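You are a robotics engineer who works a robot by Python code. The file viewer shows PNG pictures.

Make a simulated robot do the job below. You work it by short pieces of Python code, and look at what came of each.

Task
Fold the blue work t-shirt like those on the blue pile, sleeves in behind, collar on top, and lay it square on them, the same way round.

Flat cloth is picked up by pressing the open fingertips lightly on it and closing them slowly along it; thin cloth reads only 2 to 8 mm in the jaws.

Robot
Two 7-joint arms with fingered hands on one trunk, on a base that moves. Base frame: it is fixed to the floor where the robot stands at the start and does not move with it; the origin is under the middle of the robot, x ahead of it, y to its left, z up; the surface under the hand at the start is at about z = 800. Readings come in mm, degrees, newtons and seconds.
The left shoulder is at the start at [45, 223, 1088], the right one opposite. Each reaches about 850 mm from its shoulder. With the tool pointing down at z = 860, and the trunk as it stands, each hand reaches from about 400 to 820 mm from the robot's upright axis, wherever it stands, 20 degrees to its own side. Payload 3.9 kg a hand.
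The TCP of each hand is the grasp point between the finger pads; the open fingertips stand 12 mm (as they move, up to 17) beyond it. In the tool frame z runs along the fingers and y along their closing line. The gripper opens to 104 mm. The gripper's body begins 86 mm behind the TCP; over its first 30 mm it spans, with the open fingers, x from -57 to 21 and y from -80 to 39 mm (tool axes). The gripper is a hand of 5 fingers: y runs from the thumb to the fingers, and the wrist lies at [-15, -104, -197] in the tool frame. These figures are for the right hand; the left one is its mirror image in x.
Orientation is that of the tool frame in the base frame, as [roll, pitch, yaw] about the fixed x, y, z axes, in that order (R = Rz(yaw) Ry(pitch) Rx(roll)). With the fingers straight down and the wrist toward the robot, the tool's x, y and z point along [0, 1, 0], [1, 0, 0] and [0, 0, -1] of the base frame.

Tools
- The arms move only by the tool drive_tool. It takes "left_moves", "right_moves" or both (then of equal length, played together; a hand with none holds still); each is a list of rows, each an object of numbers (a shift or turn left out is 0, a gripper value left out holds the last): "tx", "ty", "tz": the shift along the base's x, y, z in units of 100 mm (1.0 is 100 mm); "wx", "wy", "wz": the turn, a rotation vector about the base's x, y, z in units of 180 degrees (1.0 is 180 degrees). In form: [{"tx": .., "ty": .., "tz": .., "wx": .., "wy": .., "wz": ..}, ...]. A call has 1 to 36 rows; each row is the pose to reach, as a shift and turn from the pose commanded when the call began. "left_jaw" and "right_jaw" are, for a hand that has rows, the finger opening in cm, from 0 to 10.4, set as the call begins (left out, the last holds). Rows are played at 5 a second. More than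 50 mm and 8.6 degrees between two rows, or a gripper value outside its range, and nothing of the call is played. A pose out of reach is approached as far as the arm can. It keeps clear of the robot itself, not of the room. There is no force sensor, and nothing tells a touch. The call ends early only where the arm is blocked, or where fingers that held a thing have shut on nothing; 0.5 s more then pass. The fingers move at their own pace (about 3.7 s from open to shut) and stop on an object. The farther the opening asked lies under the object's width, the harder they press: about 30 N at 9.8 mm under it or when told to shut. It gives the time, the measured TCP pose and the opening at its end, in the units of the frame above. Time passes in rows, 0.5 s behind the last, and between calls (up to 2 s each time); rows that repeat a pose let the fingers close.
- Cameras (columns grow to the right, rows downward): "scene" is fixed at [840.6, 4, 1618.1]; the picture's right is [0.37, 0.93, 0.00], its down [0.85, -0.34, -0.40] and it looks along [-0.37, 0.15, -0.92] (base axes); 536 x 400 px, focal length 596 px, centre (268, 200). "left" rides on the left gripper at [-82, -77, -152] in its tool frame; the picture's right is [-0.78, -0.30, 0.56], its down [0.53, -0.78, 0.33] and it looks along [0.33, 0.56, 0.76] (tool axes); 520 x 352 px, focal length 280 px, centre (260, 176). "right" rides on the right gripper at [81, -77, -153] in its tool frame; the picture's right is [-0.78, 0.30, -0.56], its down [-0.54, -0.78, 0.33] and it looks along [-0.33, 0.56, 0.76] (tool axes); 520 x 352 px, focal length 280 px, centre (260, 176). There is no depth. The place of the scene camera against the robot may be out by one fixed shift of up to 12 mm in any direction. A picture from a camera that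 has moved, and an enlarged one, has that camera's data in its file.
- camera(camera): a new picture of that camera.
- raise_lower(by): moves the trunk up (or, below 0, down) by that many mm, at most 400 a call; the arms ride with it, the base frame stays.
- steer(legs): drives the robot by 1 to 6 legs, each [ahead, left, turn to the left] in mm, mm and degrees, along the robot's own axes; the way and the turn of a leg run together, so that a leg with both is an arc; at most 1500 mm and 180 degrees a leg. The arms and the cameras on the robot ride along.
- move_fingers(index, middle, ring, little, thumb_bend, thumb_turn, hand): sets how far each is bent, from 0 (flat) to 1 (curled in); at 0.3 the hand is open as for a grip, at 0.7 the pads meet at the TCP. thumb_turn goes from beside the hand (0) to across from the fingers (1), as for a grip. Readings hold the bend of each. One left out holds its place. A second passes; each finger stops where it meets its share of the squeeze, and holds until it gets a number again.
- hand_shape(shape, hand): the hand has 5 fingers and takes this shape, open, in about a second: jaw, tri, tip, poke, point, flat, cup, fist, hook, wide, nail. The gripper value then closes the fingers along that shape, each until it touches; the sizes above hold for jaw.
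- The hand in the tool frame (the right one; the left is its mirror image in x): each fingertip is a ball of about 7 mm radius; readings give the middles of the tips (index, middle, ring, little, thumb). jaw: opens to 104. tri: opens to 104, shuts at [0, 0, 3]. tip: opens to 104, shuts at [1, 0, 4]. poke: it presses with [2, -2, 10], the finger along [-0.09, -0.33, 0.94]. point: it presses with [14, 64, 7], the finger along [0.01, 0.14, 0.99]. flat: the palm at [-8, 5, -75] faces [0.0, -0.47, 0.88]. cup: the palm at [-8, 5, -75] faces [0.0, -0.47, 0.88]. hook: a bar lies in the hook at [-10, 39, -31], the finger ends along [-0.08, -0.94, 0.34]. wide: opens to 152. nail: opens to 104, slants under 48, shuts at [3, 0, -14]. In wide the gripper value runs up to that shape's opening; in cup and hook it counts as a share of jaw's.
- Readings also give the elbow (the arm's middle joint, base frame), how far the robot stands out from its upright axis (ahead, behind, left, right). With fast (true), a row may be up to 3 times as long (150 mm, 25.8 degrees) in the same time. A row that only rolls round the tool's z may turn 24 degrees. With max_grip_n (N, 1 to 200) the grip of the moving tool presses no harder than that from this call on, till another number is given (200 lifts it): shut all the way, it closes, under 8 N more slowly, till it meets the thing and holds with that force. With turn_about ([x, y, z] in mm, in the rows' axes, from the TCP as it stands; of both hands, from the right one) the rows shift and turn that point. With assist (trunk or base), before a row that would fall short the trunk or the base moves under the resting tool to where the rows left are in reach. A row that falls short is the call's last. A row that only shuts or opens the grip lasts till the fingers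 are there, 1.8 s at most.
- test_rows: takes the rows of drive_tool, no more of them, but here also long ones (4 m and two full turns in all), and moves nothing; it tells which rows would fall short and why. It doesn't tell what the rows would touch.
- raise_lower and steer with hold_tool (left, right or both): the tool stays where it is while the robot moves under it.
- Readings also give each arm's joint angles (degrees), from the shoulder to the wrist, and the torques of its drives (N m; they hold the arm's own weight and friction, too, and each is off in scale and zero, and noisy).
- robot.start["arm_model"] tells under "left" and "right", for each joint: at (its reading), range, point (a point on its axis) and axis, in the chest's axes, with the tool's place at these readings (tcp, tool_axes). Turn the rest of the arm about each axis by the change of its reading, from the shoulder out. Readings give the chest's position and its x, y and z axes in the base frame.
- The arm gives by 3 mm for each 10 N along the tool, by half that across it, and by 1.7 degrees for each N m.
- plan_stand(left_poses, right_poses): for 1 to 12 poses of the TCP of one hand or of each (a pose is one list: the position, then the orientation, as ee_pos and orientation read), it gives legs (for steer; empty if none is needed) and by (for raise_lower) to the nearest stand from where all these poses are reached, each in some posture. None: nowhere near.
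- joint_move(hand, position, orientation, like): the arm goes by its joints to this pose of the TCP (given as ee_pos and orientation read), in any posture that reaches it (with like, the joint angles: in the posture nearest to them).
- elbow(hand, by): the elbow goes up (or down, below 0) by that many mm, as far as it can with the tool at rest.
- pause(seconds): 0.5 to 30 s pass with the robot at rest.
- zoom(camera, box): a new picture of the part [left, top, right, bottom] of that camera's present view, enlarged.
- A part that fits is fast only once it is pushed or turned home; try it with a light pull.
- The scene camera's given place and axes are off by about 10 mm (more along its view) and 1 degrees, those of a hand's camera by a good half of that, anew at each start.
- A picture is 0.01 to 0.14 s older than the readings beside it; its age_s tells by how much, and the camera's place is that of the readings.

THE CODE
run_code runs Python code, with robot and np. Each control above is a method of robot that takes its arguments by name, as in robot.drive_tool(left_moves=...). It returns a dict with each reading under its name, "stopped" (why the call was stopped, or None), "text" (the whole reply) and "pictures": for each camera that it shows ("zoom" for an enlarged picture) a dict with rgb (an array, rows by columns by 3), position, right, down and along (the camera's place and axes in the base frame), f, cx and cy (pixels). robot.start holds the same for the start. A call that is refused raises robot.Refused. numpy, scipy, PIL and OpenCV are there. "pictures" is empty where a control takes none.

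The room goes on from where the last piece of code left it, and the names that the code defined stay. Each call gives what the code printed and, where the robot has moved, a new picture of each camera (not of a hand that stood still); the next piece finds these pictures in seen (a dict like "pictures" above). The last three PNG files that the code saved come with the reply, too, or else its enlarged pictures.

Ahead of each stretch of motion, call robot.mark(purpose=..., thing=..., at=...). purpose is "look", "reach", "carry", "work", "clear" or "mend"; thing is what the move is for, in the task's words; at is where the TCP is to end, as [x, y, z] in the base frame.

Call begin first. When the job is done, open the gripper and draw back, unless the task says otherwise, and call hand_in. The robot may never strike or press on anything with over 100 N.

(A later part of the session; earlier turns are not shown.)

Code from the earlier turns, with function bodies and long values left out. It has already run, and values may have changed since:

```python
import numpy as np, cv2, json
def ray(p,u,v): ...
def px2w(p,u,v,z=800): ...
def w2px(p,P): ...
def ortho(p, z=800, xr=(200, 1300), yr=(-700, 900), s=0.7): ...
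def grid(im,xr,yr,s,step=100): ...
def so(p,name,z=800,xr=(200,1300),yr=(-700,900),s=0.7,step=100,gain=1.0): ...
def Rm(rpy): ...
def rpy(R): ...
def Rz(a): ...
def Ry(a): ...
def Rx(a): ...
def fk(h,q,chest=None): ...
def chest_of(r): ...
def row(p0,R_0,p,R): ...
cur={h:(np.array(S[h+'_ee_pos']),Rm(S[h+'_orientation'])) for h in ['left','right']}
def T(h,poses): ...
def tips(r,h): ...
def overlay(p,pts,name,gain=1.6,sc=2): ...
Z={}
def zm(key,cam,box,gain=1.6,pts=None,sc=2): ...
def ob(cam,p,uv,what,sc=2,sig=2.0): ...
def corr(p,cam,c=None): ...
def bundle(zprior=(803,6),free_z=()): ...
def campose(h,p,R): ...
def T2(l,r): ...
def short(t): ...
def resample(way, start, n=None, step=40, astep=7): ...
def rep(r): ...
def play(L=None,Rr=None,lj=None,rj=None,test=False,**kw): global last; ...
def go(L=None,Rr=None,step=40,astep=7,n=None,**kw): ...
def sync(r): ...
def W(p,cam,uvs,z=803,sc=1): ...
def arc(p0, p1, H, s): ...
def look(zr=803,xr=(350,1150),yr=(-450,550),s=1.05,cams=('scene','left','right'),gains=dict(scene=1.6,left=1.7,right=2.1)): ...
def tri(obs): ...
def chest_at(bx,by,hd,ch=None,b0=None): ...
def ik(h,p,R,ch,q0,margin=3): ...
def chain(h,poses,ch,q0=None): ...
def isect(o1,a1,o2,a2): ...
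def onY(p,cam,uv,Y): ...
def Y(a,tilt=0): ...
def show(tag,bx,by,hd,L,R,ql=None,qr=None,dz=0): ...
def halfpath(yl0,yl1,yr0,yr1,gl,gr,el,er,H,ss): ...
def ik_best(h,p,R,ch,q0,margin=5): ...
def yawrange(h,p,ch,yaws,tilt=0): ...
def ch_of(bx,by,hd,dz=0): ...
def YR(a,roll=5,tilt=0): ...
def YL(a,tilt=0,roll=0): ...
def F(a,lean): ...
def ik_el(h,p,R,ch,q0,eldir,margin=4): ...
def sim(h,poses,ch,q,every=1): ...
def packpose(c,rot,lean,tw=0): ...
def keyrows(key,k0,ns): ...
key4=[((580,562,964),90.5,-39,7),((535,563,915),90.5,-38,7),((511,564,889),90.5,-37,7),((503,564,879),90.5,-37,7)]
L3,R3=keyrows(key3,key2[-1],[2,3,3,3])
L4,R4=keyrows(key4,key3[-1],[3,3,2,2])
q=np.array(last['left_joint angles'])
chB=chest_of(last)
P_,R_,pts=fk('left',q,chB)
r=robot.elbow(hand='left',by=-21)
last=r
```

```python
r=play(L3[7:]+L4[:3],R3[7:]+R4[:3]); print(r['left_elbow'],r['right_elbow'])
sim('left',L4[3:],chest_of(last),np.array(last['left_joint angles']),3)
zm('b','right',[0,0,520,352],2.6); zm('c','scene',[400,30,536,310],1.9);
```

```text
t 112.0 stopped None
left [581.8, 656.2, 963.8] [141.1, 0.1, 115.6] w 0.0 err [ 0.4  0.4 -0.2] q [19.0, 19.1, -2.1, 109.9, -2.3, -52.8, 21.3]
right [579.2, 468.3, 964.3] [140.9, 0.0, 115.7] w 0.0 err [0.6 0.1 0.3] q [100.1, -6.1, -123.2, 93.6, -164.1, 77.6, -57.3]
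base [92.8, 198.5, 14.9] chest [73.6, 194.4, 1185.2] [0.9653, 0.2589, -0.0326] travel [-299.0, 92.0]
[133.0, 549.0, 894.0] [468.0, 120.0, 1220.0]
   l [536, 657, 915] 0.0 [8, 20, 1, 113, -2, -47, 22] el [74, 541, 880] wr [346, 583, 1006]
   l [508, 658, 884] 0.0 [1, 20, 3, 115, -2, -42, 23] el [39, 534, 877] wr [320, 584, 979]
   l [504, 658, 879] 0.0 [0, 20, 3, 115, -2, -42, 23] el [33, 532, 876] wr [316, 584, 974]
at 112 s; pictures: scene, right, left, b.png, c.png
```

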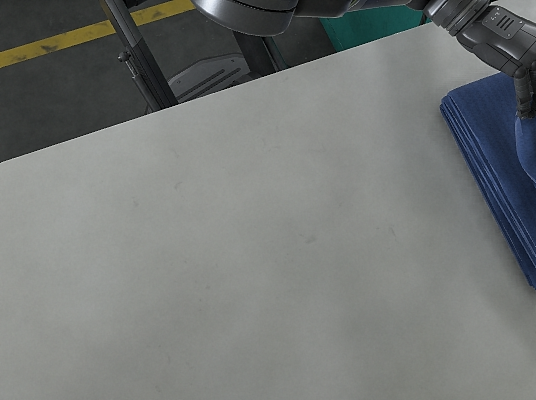

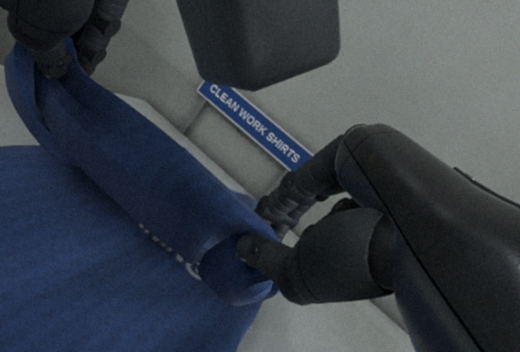

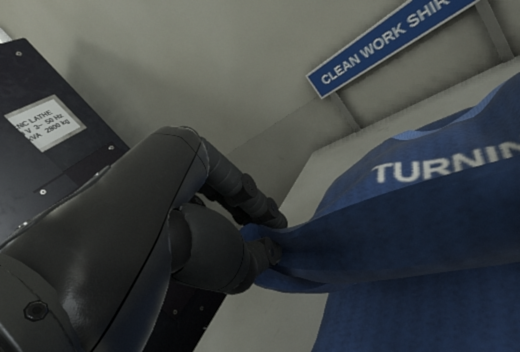

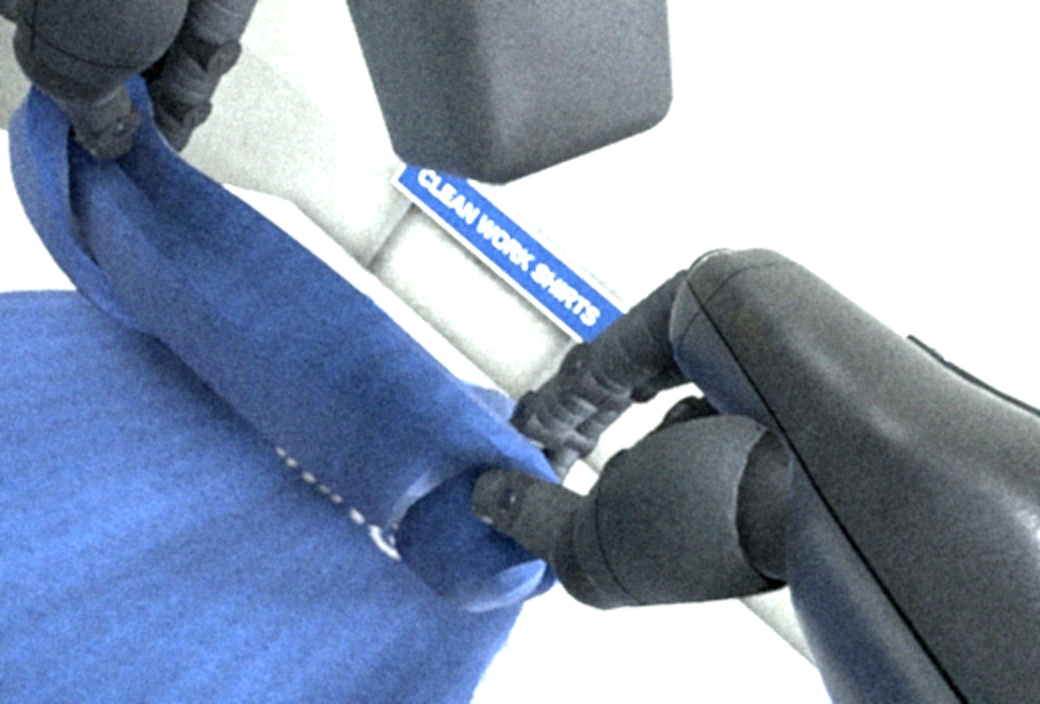

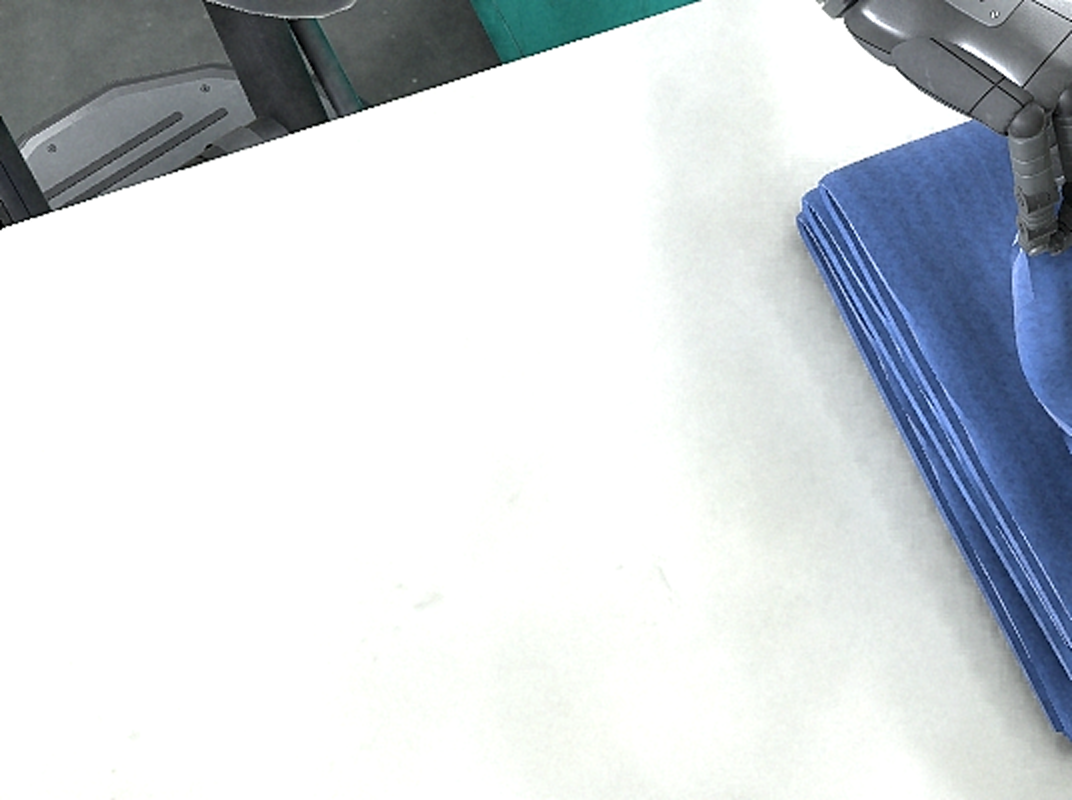

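```python
print('pile edges right cam',W(Z['b'],'right',[(2,294),(75,291),(520,612),(475,700)],850,2))
print('pile edge left cam',W(seen['left'],'left',[(328,296),(313,350)],850))
for zz in (860,880,900,930): print(zz,'pack right edge',W(Z['c'],'scene',[(1070,438),(1035,390),(1014,320),(1015,250)],zz,2),'pack left/collar',W(seen['left'],'left',[(312,218),(330,185),(360,158),(392,138),(440,128),(480,105),(505,82)],zz))
print('contact line',W(Z['b'],'right',[(150,335),(275,450),(400,555),(465,608)],852,2))
zm('a','left',[270,60,520,230],2.4);
```

```text
pile edges right cam [[602.0, 693.0], [635.0, 694.0], [695.0, 414.0], [623.0, 418.0]]
pile edge left cam [[616.0, 696.0], [565.0, 694.0]]
860 pack right edge [[651.0, 463.0], [623.0, 461.0], [585.0, 472.0], [550.0, 493.0]] pack left/collar [[732.0, 756.0], [804.0, 749.0], [854.0, 709.0], [878.0, 660.0], [849.0, 595.0], [868.0, 551.0], [902.0, 523.0]]
880 pack right edge [[656.0, 451.0], [628.0, 449.0], [591.0, 459.0], [557.0, 480.0]] pack left/collar [[704.0, 729.0], [767.0, 723.0], [812.0, 688.0], [833.0, 645.0], [808.0, 586.0], [824.0, 547.0], [855.0, 522.0]]
900 pack right edge [[661.0, 439.0], [634.0, 436.0], [598.0, 446.0], [565.0, 467.0]] pack left/collar [[675.0, 703.0], [731.0, 698.0], [770.0, 667.0], [788.0, 629.0], [766.0, 578.0], [781.0, 544.0], [808.0, 522.0]]
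930 pack right edge [[668.0, 420.0], [642.0, 418.0], [608.0, 428.0], [576.0, 447.0]] pack left/collar [[632.0, 664.0], [676.0, 660.0], [707.0, 635.0], [722.0, 605.0], [704.0, 565.0], [716.0, 538.0], [737.0, 521.0]]
contact line [[648.0, 656.0], [650.0, 566.0], [657.0, 484.0], [662.0, 442.0]]
at 113 s; pictures: a.png
```

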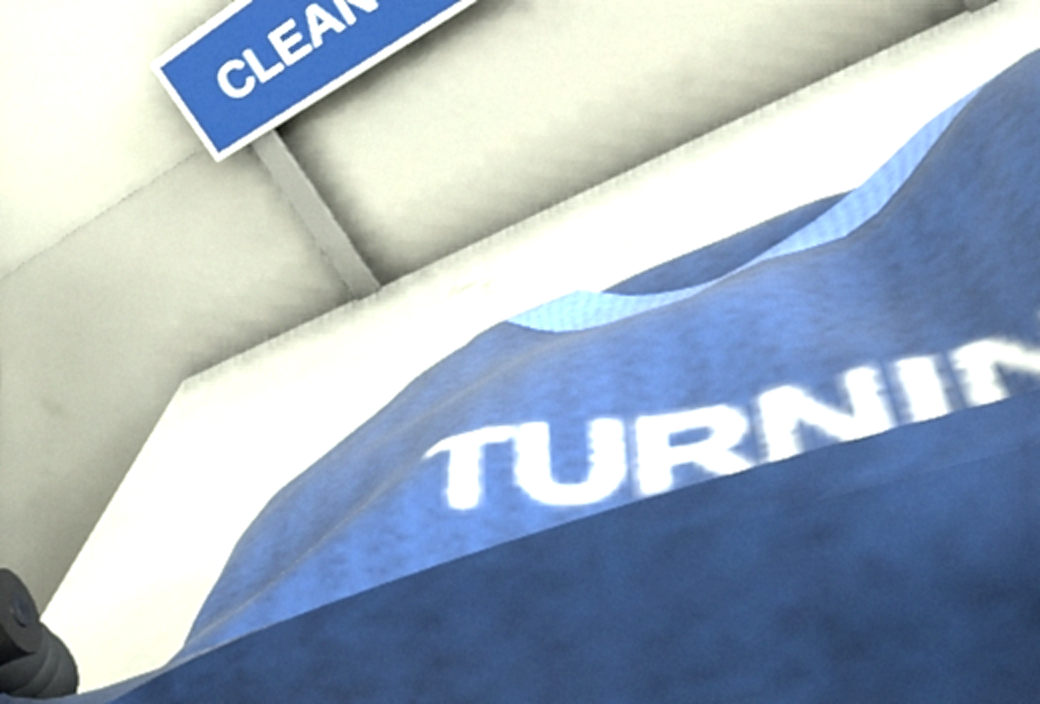

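```python
Z['a_prev']=Z['a']; Z['b_prev']=Z['b']
key4b=[((535,561,916),90.3,-38,7),((511,561,890),90.2,-37,7),((503,561,880),90,-37,7)]
L5,R5=keyrows(key4b,key4[0],[3,2,2])
r=play(L5,R5); print(r['left_elbow'],r['right_elbow'])
zm('a','left',[250,40,520,260],2.4); zm('b','right',[0,20,400,352],2.6); zm('c','scene',[400,30,536,310],1.9);
```

```text
t 114.7 stopped None
left [506.7, 655.0, 883.6] [142.4, -0.2, 114.8] w 0.0 err [1.5 0.2 3.6] q [0.1, 20.6, 2.9, 115.2, -2.1, -41.4, 23.1]
right [502.7, 467.3, 881.2] [143.0, -0.2, 115.0] w 0.0 err [1.9 0.1 1.2] q [91.9, -15.7, -130.2, 93.8, -164.2, 87.5, -48.6]
base [92.9, 198.5, 14.9] chest [73.3, 193.8, 1185.3] [0.9654, 0.2589, -0.0322] travel [-299.0, 92.0]
[34.0, 533.0, 878.0] [444.0, 167.0, 1172.0]
at 115 s; pictures: scene, right, left, a.png, b.png, c.png
```

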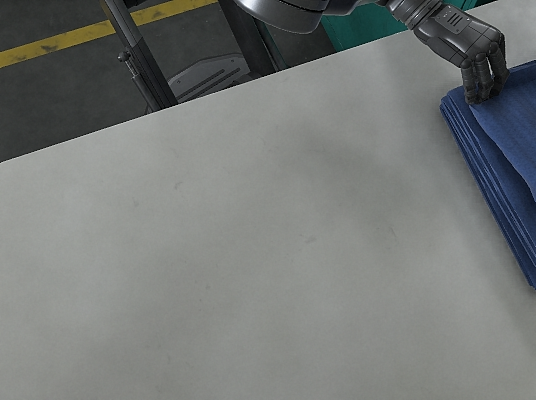

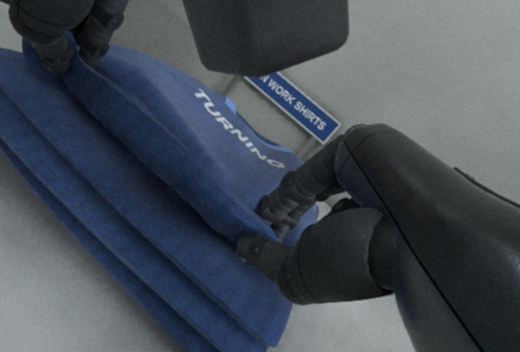

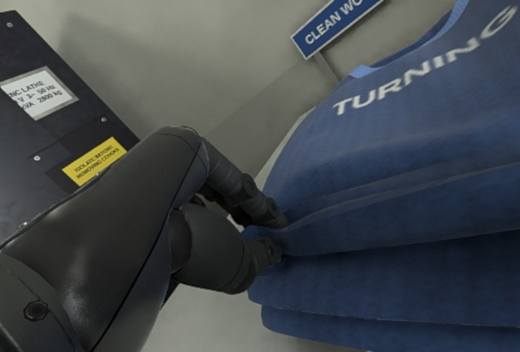

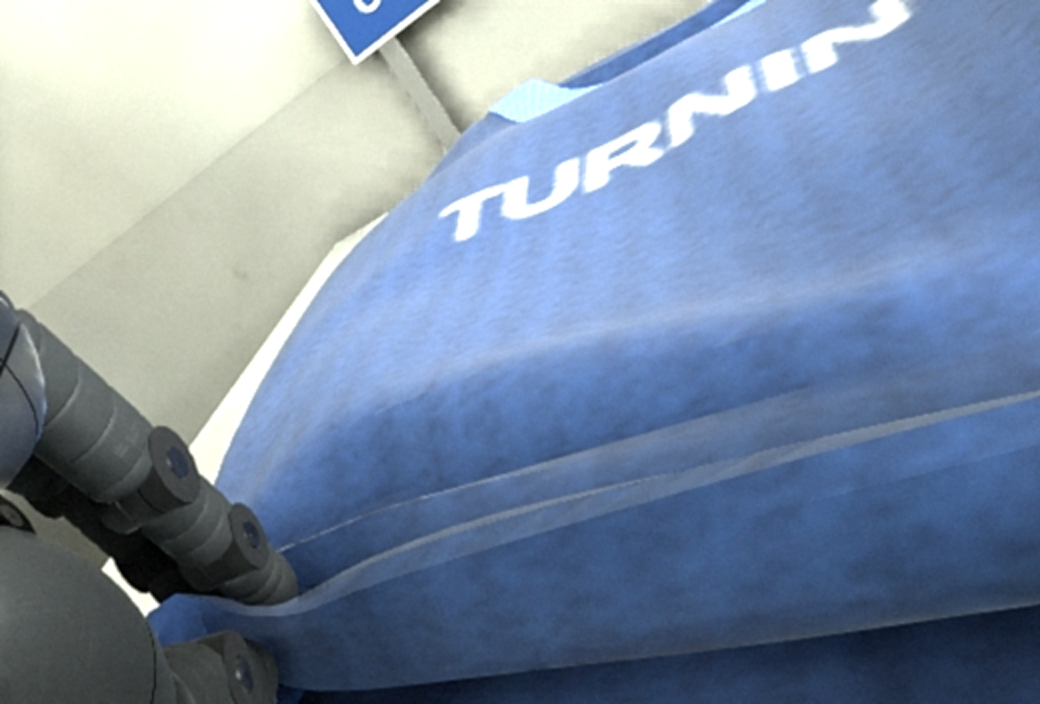

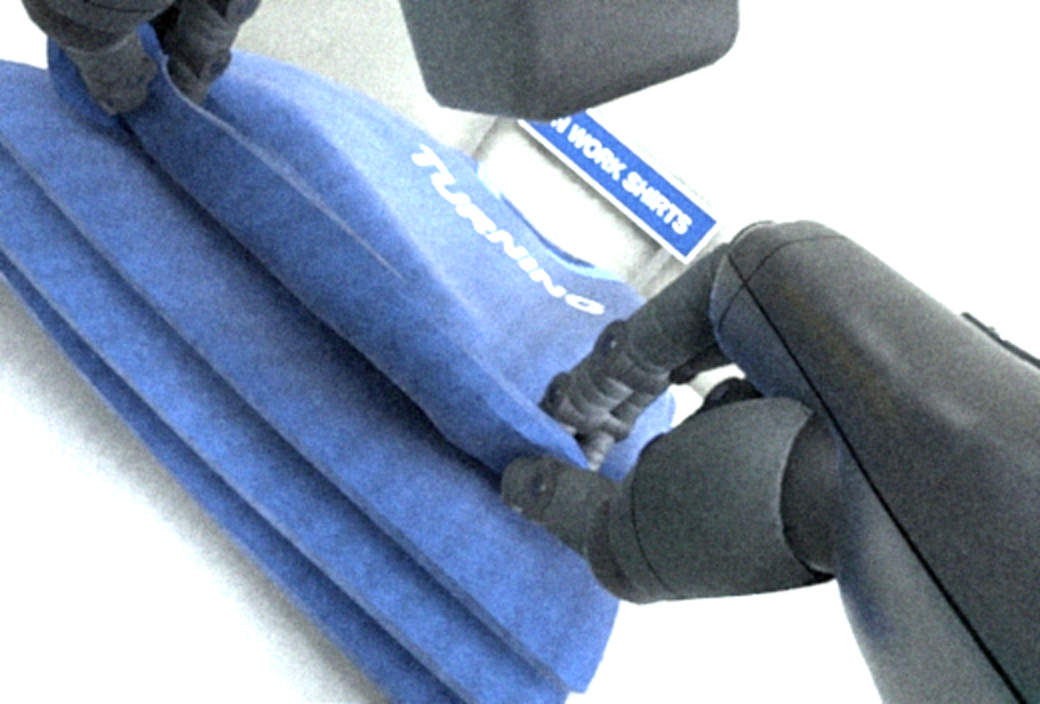

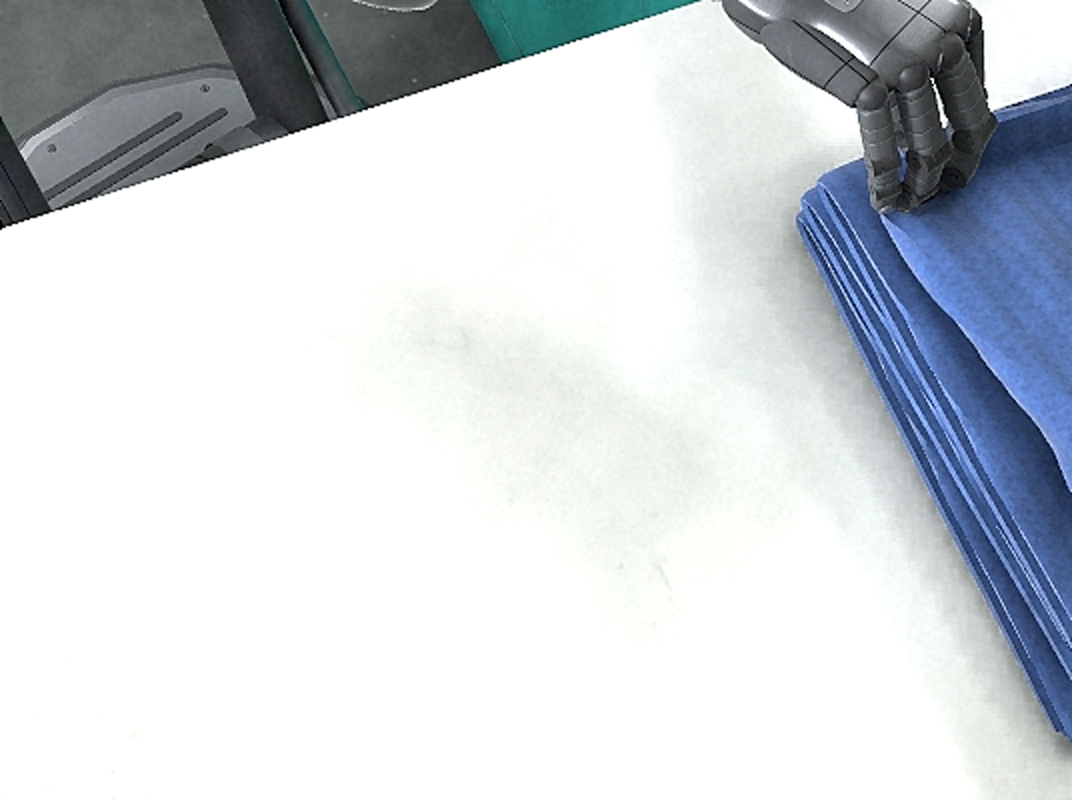

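```python
print('T foot',tri([(Z['a_prev'],'left',(465,505),2),(Z['a'],'left',(465,238),2)]),tri([(Z['a'],'left',(465,238),2),(Z['b'],'right',(414,165),2)]))
print('T left',tri([(Z['a_prev'],'left',(425,455),2),(Z['a'],'left',(440,214),2)]))
print('collar L junction',tri([(Z['a_prev'],'left',(505,322),2),(Z['a'],'left',(489,111),2)]))
print('collar L tip',tri([(Z['a_prev'],'left',(582,290),2),(Z['a'],'left',(532,78),2)]),tri([(Z['a'],'left',(532,78),2),(Z['b'],'right',(484,163),2)]))
print('G',tri([(seen['left'],'left',(512,16),1),(Z['b'],'right',(602,310),2)]))
for zz in (860,875,890): print(zz,W(Z['c'],'scene',[(885,215),(920,290),(975,350),(1030,420),(1070,490)],zz,2))
print('pile corners',W(Z['b'],'right',[(585,692),(566,690)],850,2),W(seen['left'],'left',[(250,298),(263,308)],850))
```

```text
T foot (array([782.8, 679.7, 849.3]), [10.9, 10.9]) (array([708.5, 656.6, 871.9]), [1.4, 1.4])
T left (array([803. , 691.7, 859.8]), [11.4, 11.4])
collar L junction (array([816.7, 651.8, 886.8]), [11.3, 11.3])
collar L tip (array([805.7, 625.7, 891.2]), [11.7, 11.7]) (array([659.9, 597.1, 913.8]), [3.6, 3.6])
G (array([674.2, 497.1, 887. ]), [2.7, 2.7])
860 [[507.0, 442.0], [552.0, 436.0], [592.0, 445.0], [636.0, 450.0], [675.0, 449.0]]
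875 [[513.0, 433.0], [558.0, 428.0], [597.0, 436.0], [640.0, 441.0], [678.0, 440.0]]
890 [[520.0, 424.0], [563.0, 419.0], [602.0, 427.0], [644.0, 432.0], [681.0, 431.0]]
pile corners [[471.0, 424.0], [467.0, 430.0]] [[479.0, 690.0], [471.0, 671.0]]
at 115 s; pictures: none, as the robot has not moved
```

```python
robot.mark(purpose='clear',thing='folded blue work t-shirt on the pile',at=[455,640,905])
pl,pr=cur['left'][0].copy(),cur['right'][0].copy()
seq=[(0,5,-37),(-1,9,-37),(-4,11,-36),(-9,12,-35),(-16,12,-34),(-24,12,-33),(-33,12,-31),(-42,12,-29),(-50,14,-27),(-56,22,-25)]
L=[(pl+[d,d*0.3,h+1.5],Y(25,ln)) for d,h,ln in seq]; Rr=[(pr+[d,d*0.3,h],Y(25,ln)) for d,h,ln in seq]
t=play(L,Rr,test=True); print(t.split('\nleft fingertips')[0]); sim('left',L,chest_of(last),np.array(last['left_joint angles']),3)
```

```text
every row is in reach
   l [501, 654, 892] 0.0 [1, 22, 3, 117, 0, -45, 23] el [35, 540, 880] wr [313, 583, 991]
   l [481, 648, 894] 0.0 [-1, 23, 4, 121, 2, -50, 23] el [22, 544, 883] wr [298, 579, 1002]
   l [455, 640, 896] 0.0 [-3, 26, 5, 126, 6, -60, 23] el [13, 556, 889] wr [283, 576, 1024]
   l [449, 638, 904] 0.0 [-2, 27, 5, 128, 8, -64, 23] el [16, 563, 892] wr [282, 576, 1038]
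at 115 s; pictures: scene
```

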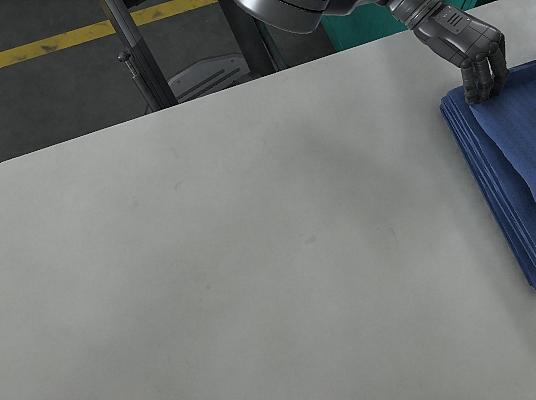

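```python
L=[(pl+[d,d*0.42,h+1.5],Y(25,ln)) for d,h,ln in seq]; Rr=[(pr+[d,d*0.42,h],Y(25,ln)) for d,h,ln in seq]
r=play(L,Rr,lj=2.8,rj=2.8); print(r['left_elbow'],r['right_elbow'])
zm('a','left',[150,0,520,260],2.4); zm('b','right',[0,0,400,352],2.6); zm('c','scene',[400,30,536,310],1.9);
```

```text
t 120.5 stopped None
left [450.7, 631.5, 902.7] [155.1, 0.1, 115.1] w 28.4 err [ 1.5  0.2 -0.8] q [-1.3, 25.9, 4.4, 128.8, 7.3, -65.6, 23.0]
right [446.4, 444.8, 901.3] [154.9, 0.0, 115.1] w 29.2 err [ 1.6  1.1 -0.7] q [86.5, -7.5, -113.4, 105.6, -160.2, 94.1, -64.5]
base [92.8, 198.5, 14.9] chest [73.4, 194.2, 1183.4] [0.9653, 0.259, -0.0334] travel [-299.0, 92.0]
[21.0, 558.0, 888.0] [464.0, 129.0, 1145.0]
at 121 s; pictures: scene, right, left, a.png, b.png, c.png
```

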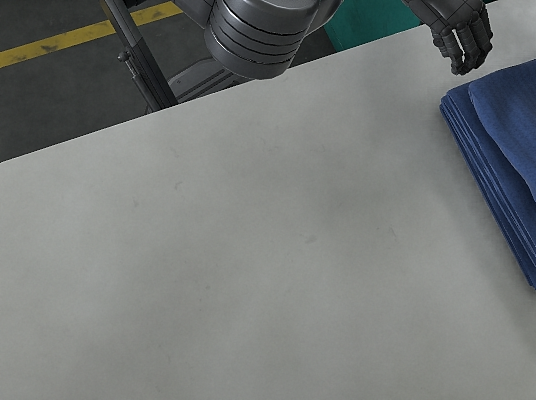

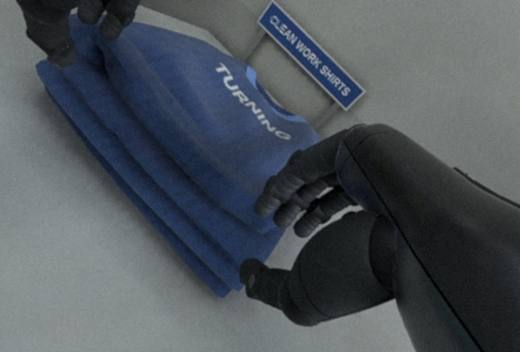

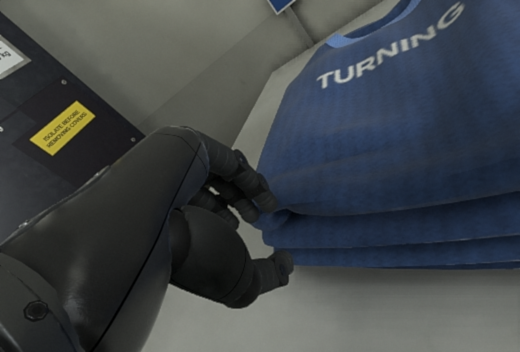

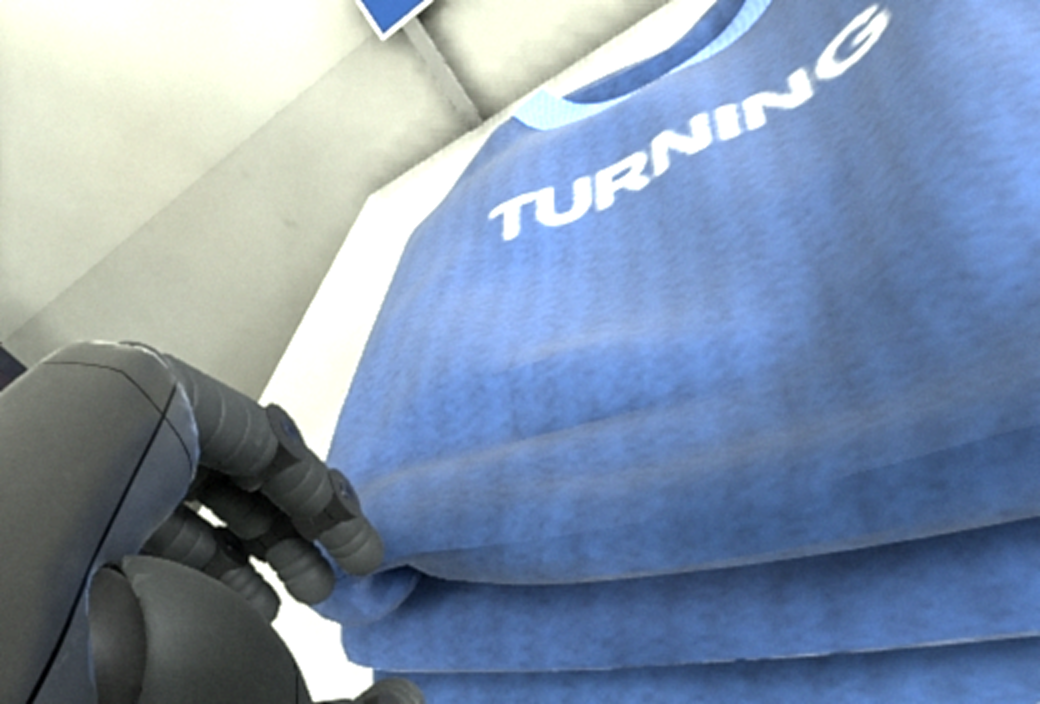

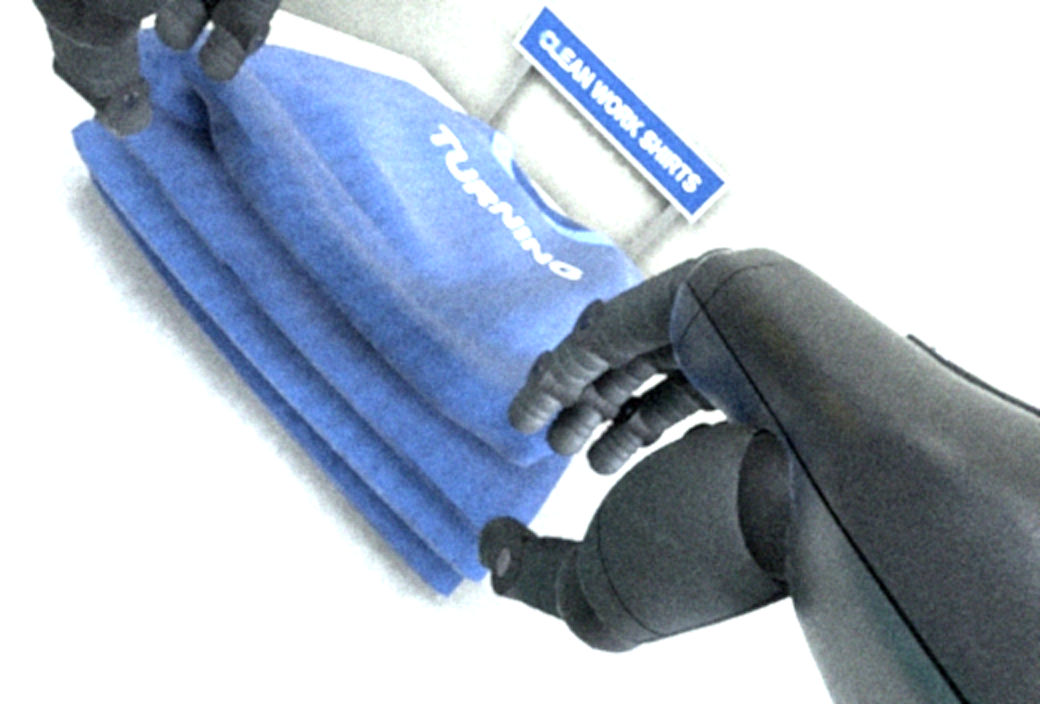

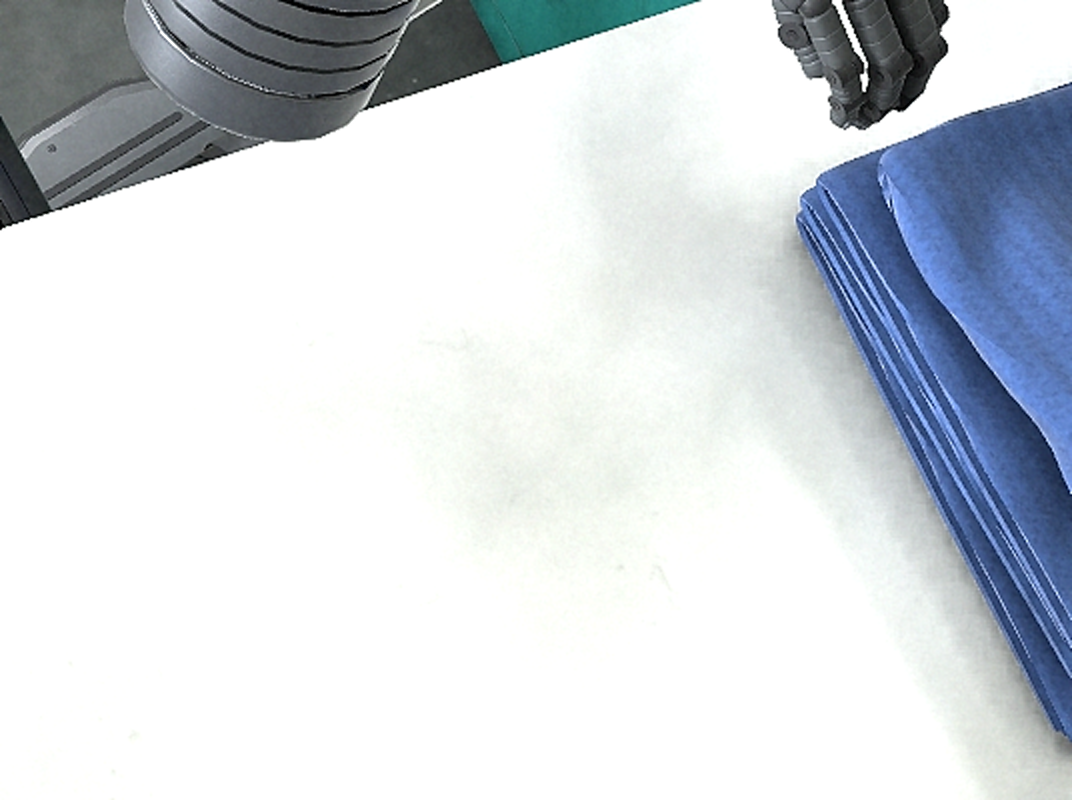

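```python
Z['a_rel']=Z['a']; Z['b_rel']=Z['b']
robot.mark(purpose='clear',thing='folded blue work t-shirt on the pile',at=[520,470,1110])
Rw=[((460,425,970),Y(22,-15)),((520,470,1110),Y(14,0))]
t=go(None,Rw,test=True); print(t.split('\nright fingertips')[0])
if t.startswith('every'):
    r=go(None,Rw); print(r['right_elbow'])
    look(865,xr=(400,900),yr=(330,790),s=2.0,cams=('right',)); zm('b','right',[0,0,340,352],2.6)
```

```text
every row is in reach
t 122.3 stopped None
left [450.9, 631.2, 902.4] [155.1, 0.1, 115.1] w 28.4 err [ 1.7 -0.1 -1.1] q [-1.5, 25.7, 4.3, 128.5, 7.0, -65.3, 23.0]
right [521.7, 471.2, 1109.1] [-179.8, -0.1, 104.1] w 29.2 err [ 1.7  1.2 -0.9] q [108.8, -7.7, -87.6, 74.9, -110.4, 90.0, -96.9]
base [92.8, 198.5, 14.9] chest [73.4, 194.1, 1185.2] [0.9653, 0.259, -0.0325] travel [-299.0, 92.0]
[451.0, 128.0, 1279.0]
at 122 s; pictures: scene, right, o_right.png, b.png
```

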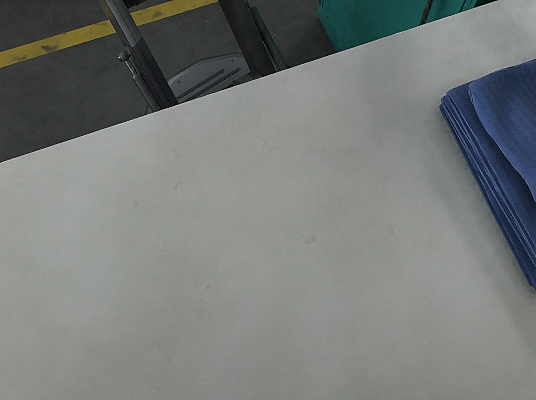

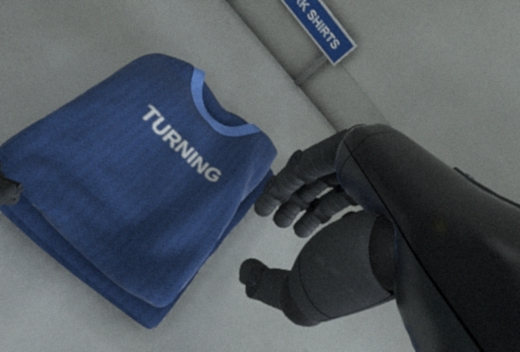

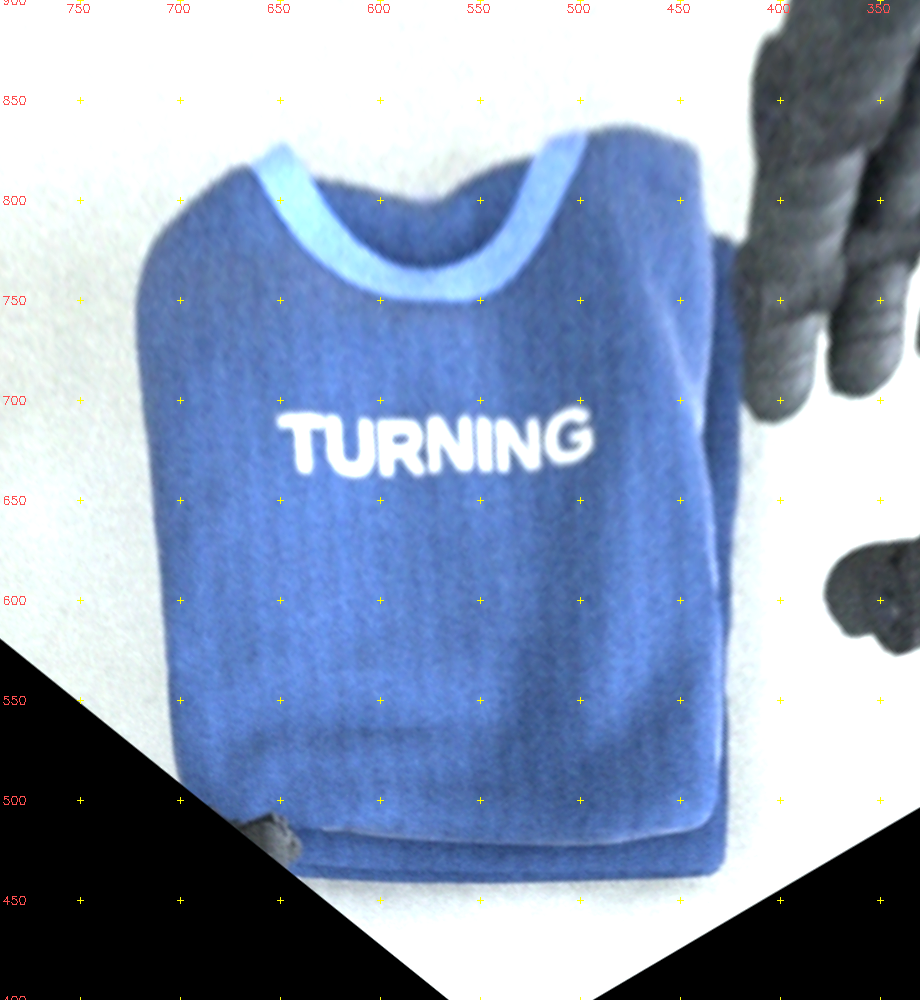

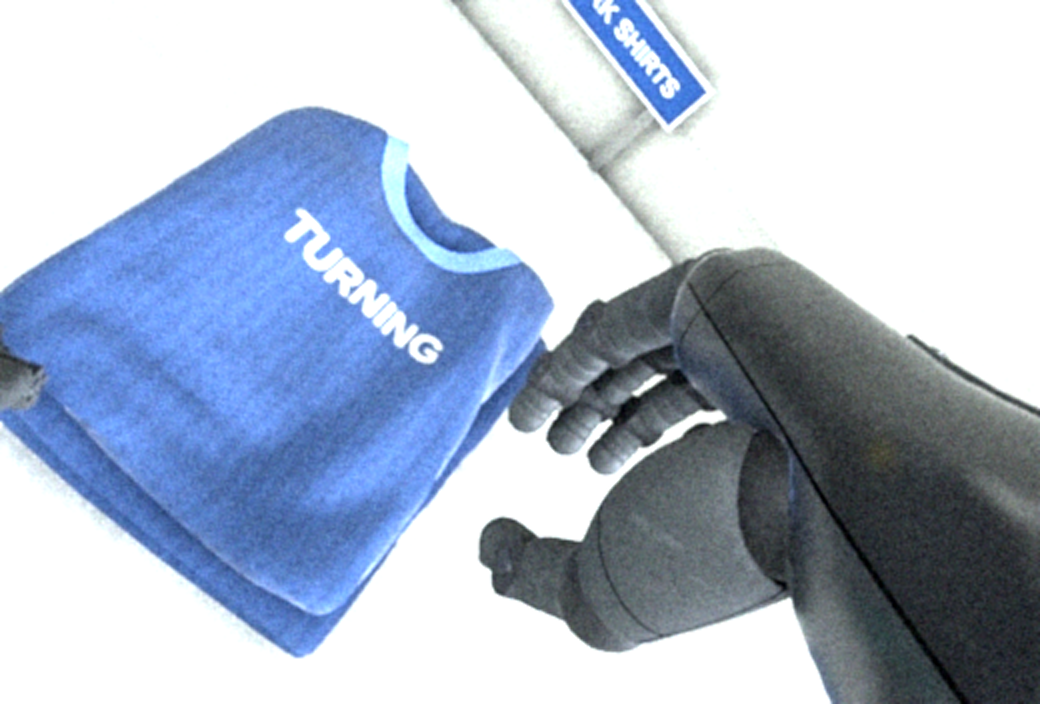

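```python
Z['b_top']=Z['b']
for nm,top,lo_r,lo_l in [('T foot',(289,239),(434,143),(510,238)),('G',(441,352),(582,272),(886,14)),('collar L tip',(408,146),(503,133),(540,91)),('collar L junction',(386,135),(496,130),(512,118)),('collar R',(523,263),(613,243),None),('back neck mid',(455,224),(562,216),(655,58)),('crease R corner',(322,613),(528,466),None)]:
    o=[(Z['b_top'],'right',top,2),(Z['b_rel'],'right',lo_r,2)]
    if lo_l: o.append((Z['a_rel'],'left',lo_l,2))
    print(nm,tri(o))
zm('b','right',[150,50,300,215],2.8)
```

```text
T foot (array([652.2, 630.7, 887. ]), [0.2, 2.4, 2.6])
G (array([673.8, 496.6, 889.5]), [0.8, 1.7, 2.1])
collar L tip (array([796.9, 640.7, 892.1]), [3.1, 5.4, 2.4])
collar L junction (array([791.2, 654.6, 889.7]), [1.7, 3.2, 1.5])
collar R (array([802.3, 500.8, 893.2]), [5.0, 5.0])
back neck mid (array([787.2, 566.1, 879.1]), [3.0, 12.0, 15.0])
crease R corner (array([488. , 441. , 874.1]), [0.9, 0.9])
at 122 s; pictures: b.png
```

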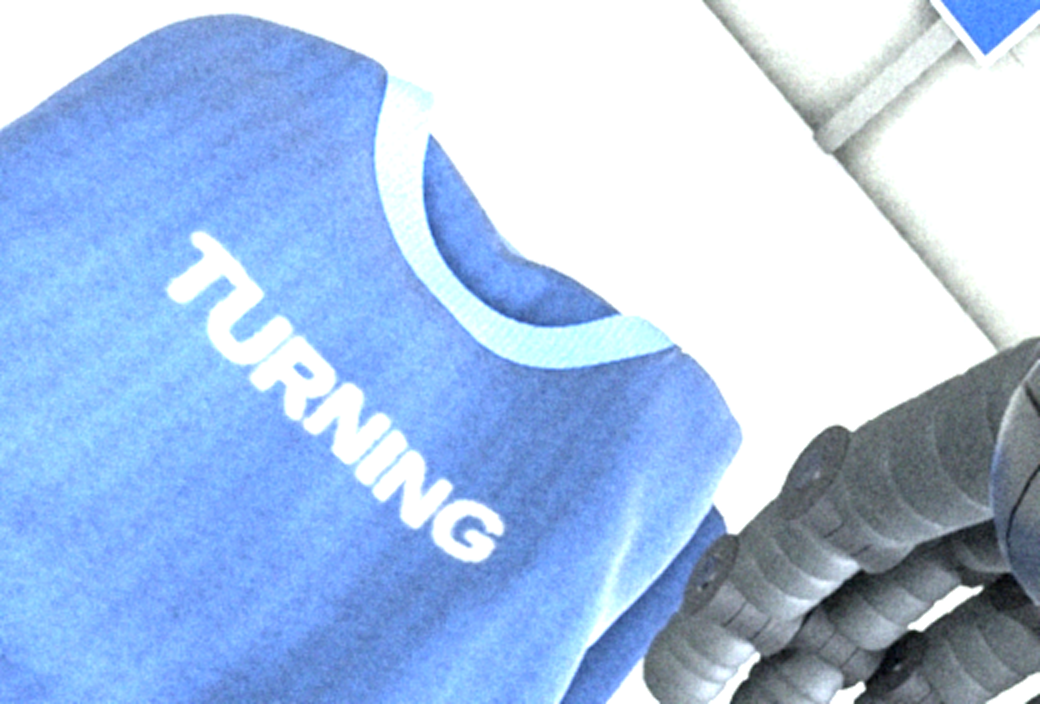

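```python
robot.mark(purpose='look',thing='collar end of the folded blue work t-shirt',at=[705,440,1095])
Rw=[((705,440,1095),Y(14,0))]
t=go(None,Rw,test=True); print(t.split('\nright fingertips')[0])
if t.startswith('every'):
    r=go(None,Rw); print(r['right_elbow'])
    look(885,xr=(450,900),yr=(330,790),s=2.0,cams=('right',)); zm('b','right',[20,80,290,300],2.6)
```

```text
every row is in reach
t 124.5 stopped None
left [451.3, 631.9, 902.1] [155.1, 0.1, 115.1] w 28.4 err [ 2.1  0.6 -1.4] q [-1.5, 25.8, 4.4, 128.5, 7.1, -65.2, 23.0]
right [707.2, 441.8, 1094.6] [180.0, -0.2, 104.1] w 29.2 err [ 2.2  1.8 -0.4] q [103.2, -10.5, -89.5, 35.7, -109.7, 73.1, -130.0]
base [92.8, 198.5, 14.9] chest [73.9, 194.3, 1185.3] [0.9653, 0.259, -0.0328] travel [-299.0, 92.0]
[451.0, 145.0, 1248.0]
at 125 s; pictures: scene, right, o_right.png, b.png
```

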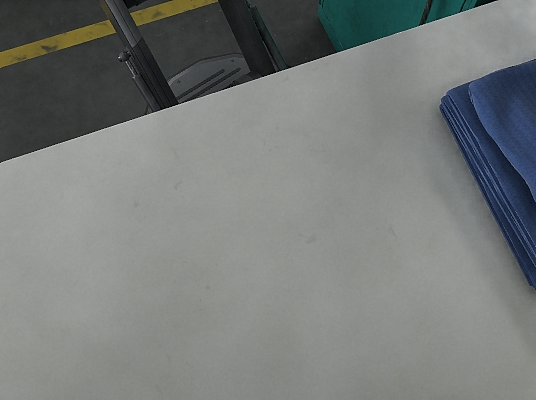

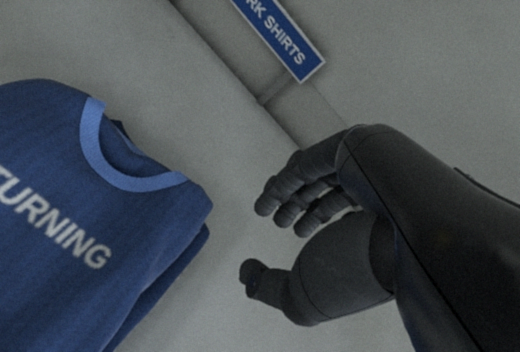

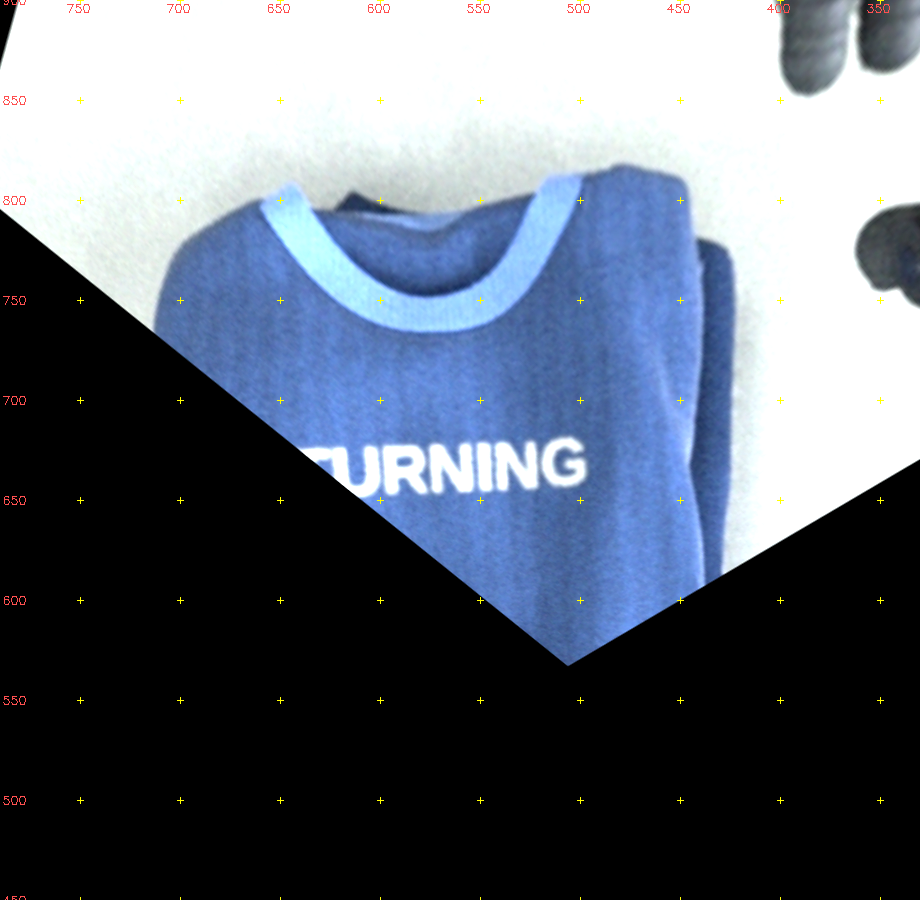

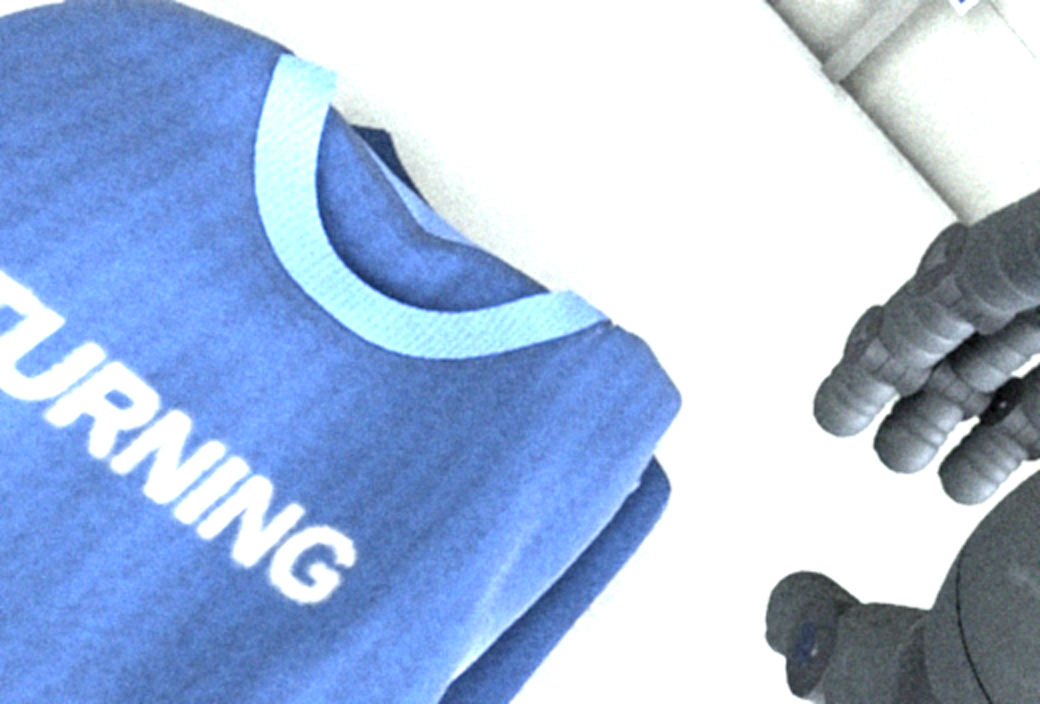

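```python
Z['b_top2']=Z['b']
for nm,a,b in [('G',(441,352),(352,565)),('collar L tip',(408,146),(337,76)),('collar L junction',(386,135),(280,56)),('collar R outer',(523,263),(608,322)),('collar R inner',(497,248),(553,292)),('back neck mid',(452,226),(425,233)),('R shoulder',(552,303),(680,400)),('pile R corner',(545,342),(668,478))]:
    print(nm,tri([(Z['b_top'],'right',a,2),(Z['b_top2'],'right',b,2)]))
print('before last stretch',W(Z['a_prev'],'left',[(465,505),(505,322),(582,290)],888,2))
print('dark tip',W(Z['b_top2'],'right',[(386,130)],851,2))
# plane sweep on the print and collar
def gray(p,z,xr,yr,s): return cv2.GaussianBlur(cv2.cvtColor(ortho(corr(p,'right'),z,xr,yr,s),cv2.COLOR_RGB2GRAY).astype(np.float32),(0,0),1.0)
for nm,xr,yr in [('NG',(645,690),(495,545)),('RNI',(645,690),(545,605)),('neck front',(725,765),(540,610)),('rib L',(755,795),(610,660)),('rib R',(755,795),(495,545))]:
    sc=[]
    for zz in range(860,916,2):
        A=gray(Z['b_top'],zz,xr,yr,1.5);B=gray(Z['b_top2'],zz,xr,yr,1.5); sc.append((float(cv2.matchTemplate(A,B[4:-4,4:-4],cv2.TM_CCOEFF_NORMED)[4].max()),zz))
    print(nm,max(sc))
```

```text
G (array([675.3, 496.9, 888.2]), [1.1, 1.1])
collar L tip (array([806.6, 641.1, 884.6]), [1.0, 1.0])
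collar L junction (array([795.4, 658.4, 885. ]), [0.7, 0.7])
collar R outer (array([812.3, 495.1, 885.3]), [0.1, 0.1])
collar R inner (array([808.6, 521.3, 877. ]), [0.4, 0.4])
back neck mid (array([783.1, 567.8, 882.5]), [4.7, 4.7])
R shoulder (array([814.9, 446.7, 874.9]), [0.1, 0.1])
pile R corner (array([792.9, 423.3, 853. ]), [0.2, 0.2])
before last stretch [[722.0, 638.0], [817.0, 640.0], [817.0, 617.0]]
dark tip [[822.0, 624.0]]
NG (0.9176514148712158, 884)
RNI (0.963478684425354, 884)
neck front (0.9500713348388672, 880)
rib L (0.9729998707771301, 880)
rib R (0.9829633235931396, 878)
at 125 s; pictures: none, as the robot has not moved
```

```python
robot.mark(purpose='clear',thing='folded blue work t-shirt on the pile',at=[360,550,935])
r=robot.steer(legs=[[-110,-55,0]]); last=r; sync(r); rep(r); print(r['left_elbow'])
Lw=[(cur['left'][0]+[6,-10,30],cur['left'][1])]; Rw=[(cur['right'][0]+[-130,-110,-20],Y(10,0))]
t=go(Lw,Rw,n=9,test=True); print(t.split('\nleft fingertips')[0])
if t.startswith('every'):
    r=go(Lw,Rw,n=9,lj=9.0,rj=9.0); print(r['left_elbow'])
zm('a','left',[100,0,520,284],2.2); zm('c','scene',[400,30,536,310],1.9);
```

```text
t 126.4 stopped None
left [359.0, 550.0, 901.8] [155.1, 0.2, 115.1] w 28.4 err [0. 0. 0.] q [-1.5, 25.8, 4.4, 128.4, 7.2, -65.1, 23.0]
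right [614.6, 360.3, 1094.2] [-179.9, -0.2, 104.2] w 29.2 err [0. 0. 0.] q [103.2, -10.4, -89.6, 36.0, -109.7, 73.2, -129.7]
base [-0.1, 115.7, 15.1] chest [-17.7, 111.9, 1185.3] [0.965, 0.2603, -0.033] travel [-300.0, 92.0]
[-73.0, 474.9, 890.0]
every row is in reach
t 128.8 stopped None
left [364.4, 540.2, 932.1] [155.1, 0.1, 115.2] w 91.2 err [-0.6  0.2  0.3] q [3.2, 26.0, 3.2, 131.2, 7.5, -72.2, 23.3]
right [483.8, 249.9, 1075.0] [179.9, 0.2, 99.8] w 90.8 err [-0.8 -0.4  0.8] q [106.7, 16.6, -91.9, 97.9, -112.7, 88.3, -93.1]
base [0.0, 115.8, 15.1] chest [-18.0, 111.2, 1185.3] [0.965, 0.2603, -0.0326] travel [-300.0, 92.0]
[-49.0, 482.0, 891.0]
at 129 s; pictures: scene, right, left, a.png, c.png
```

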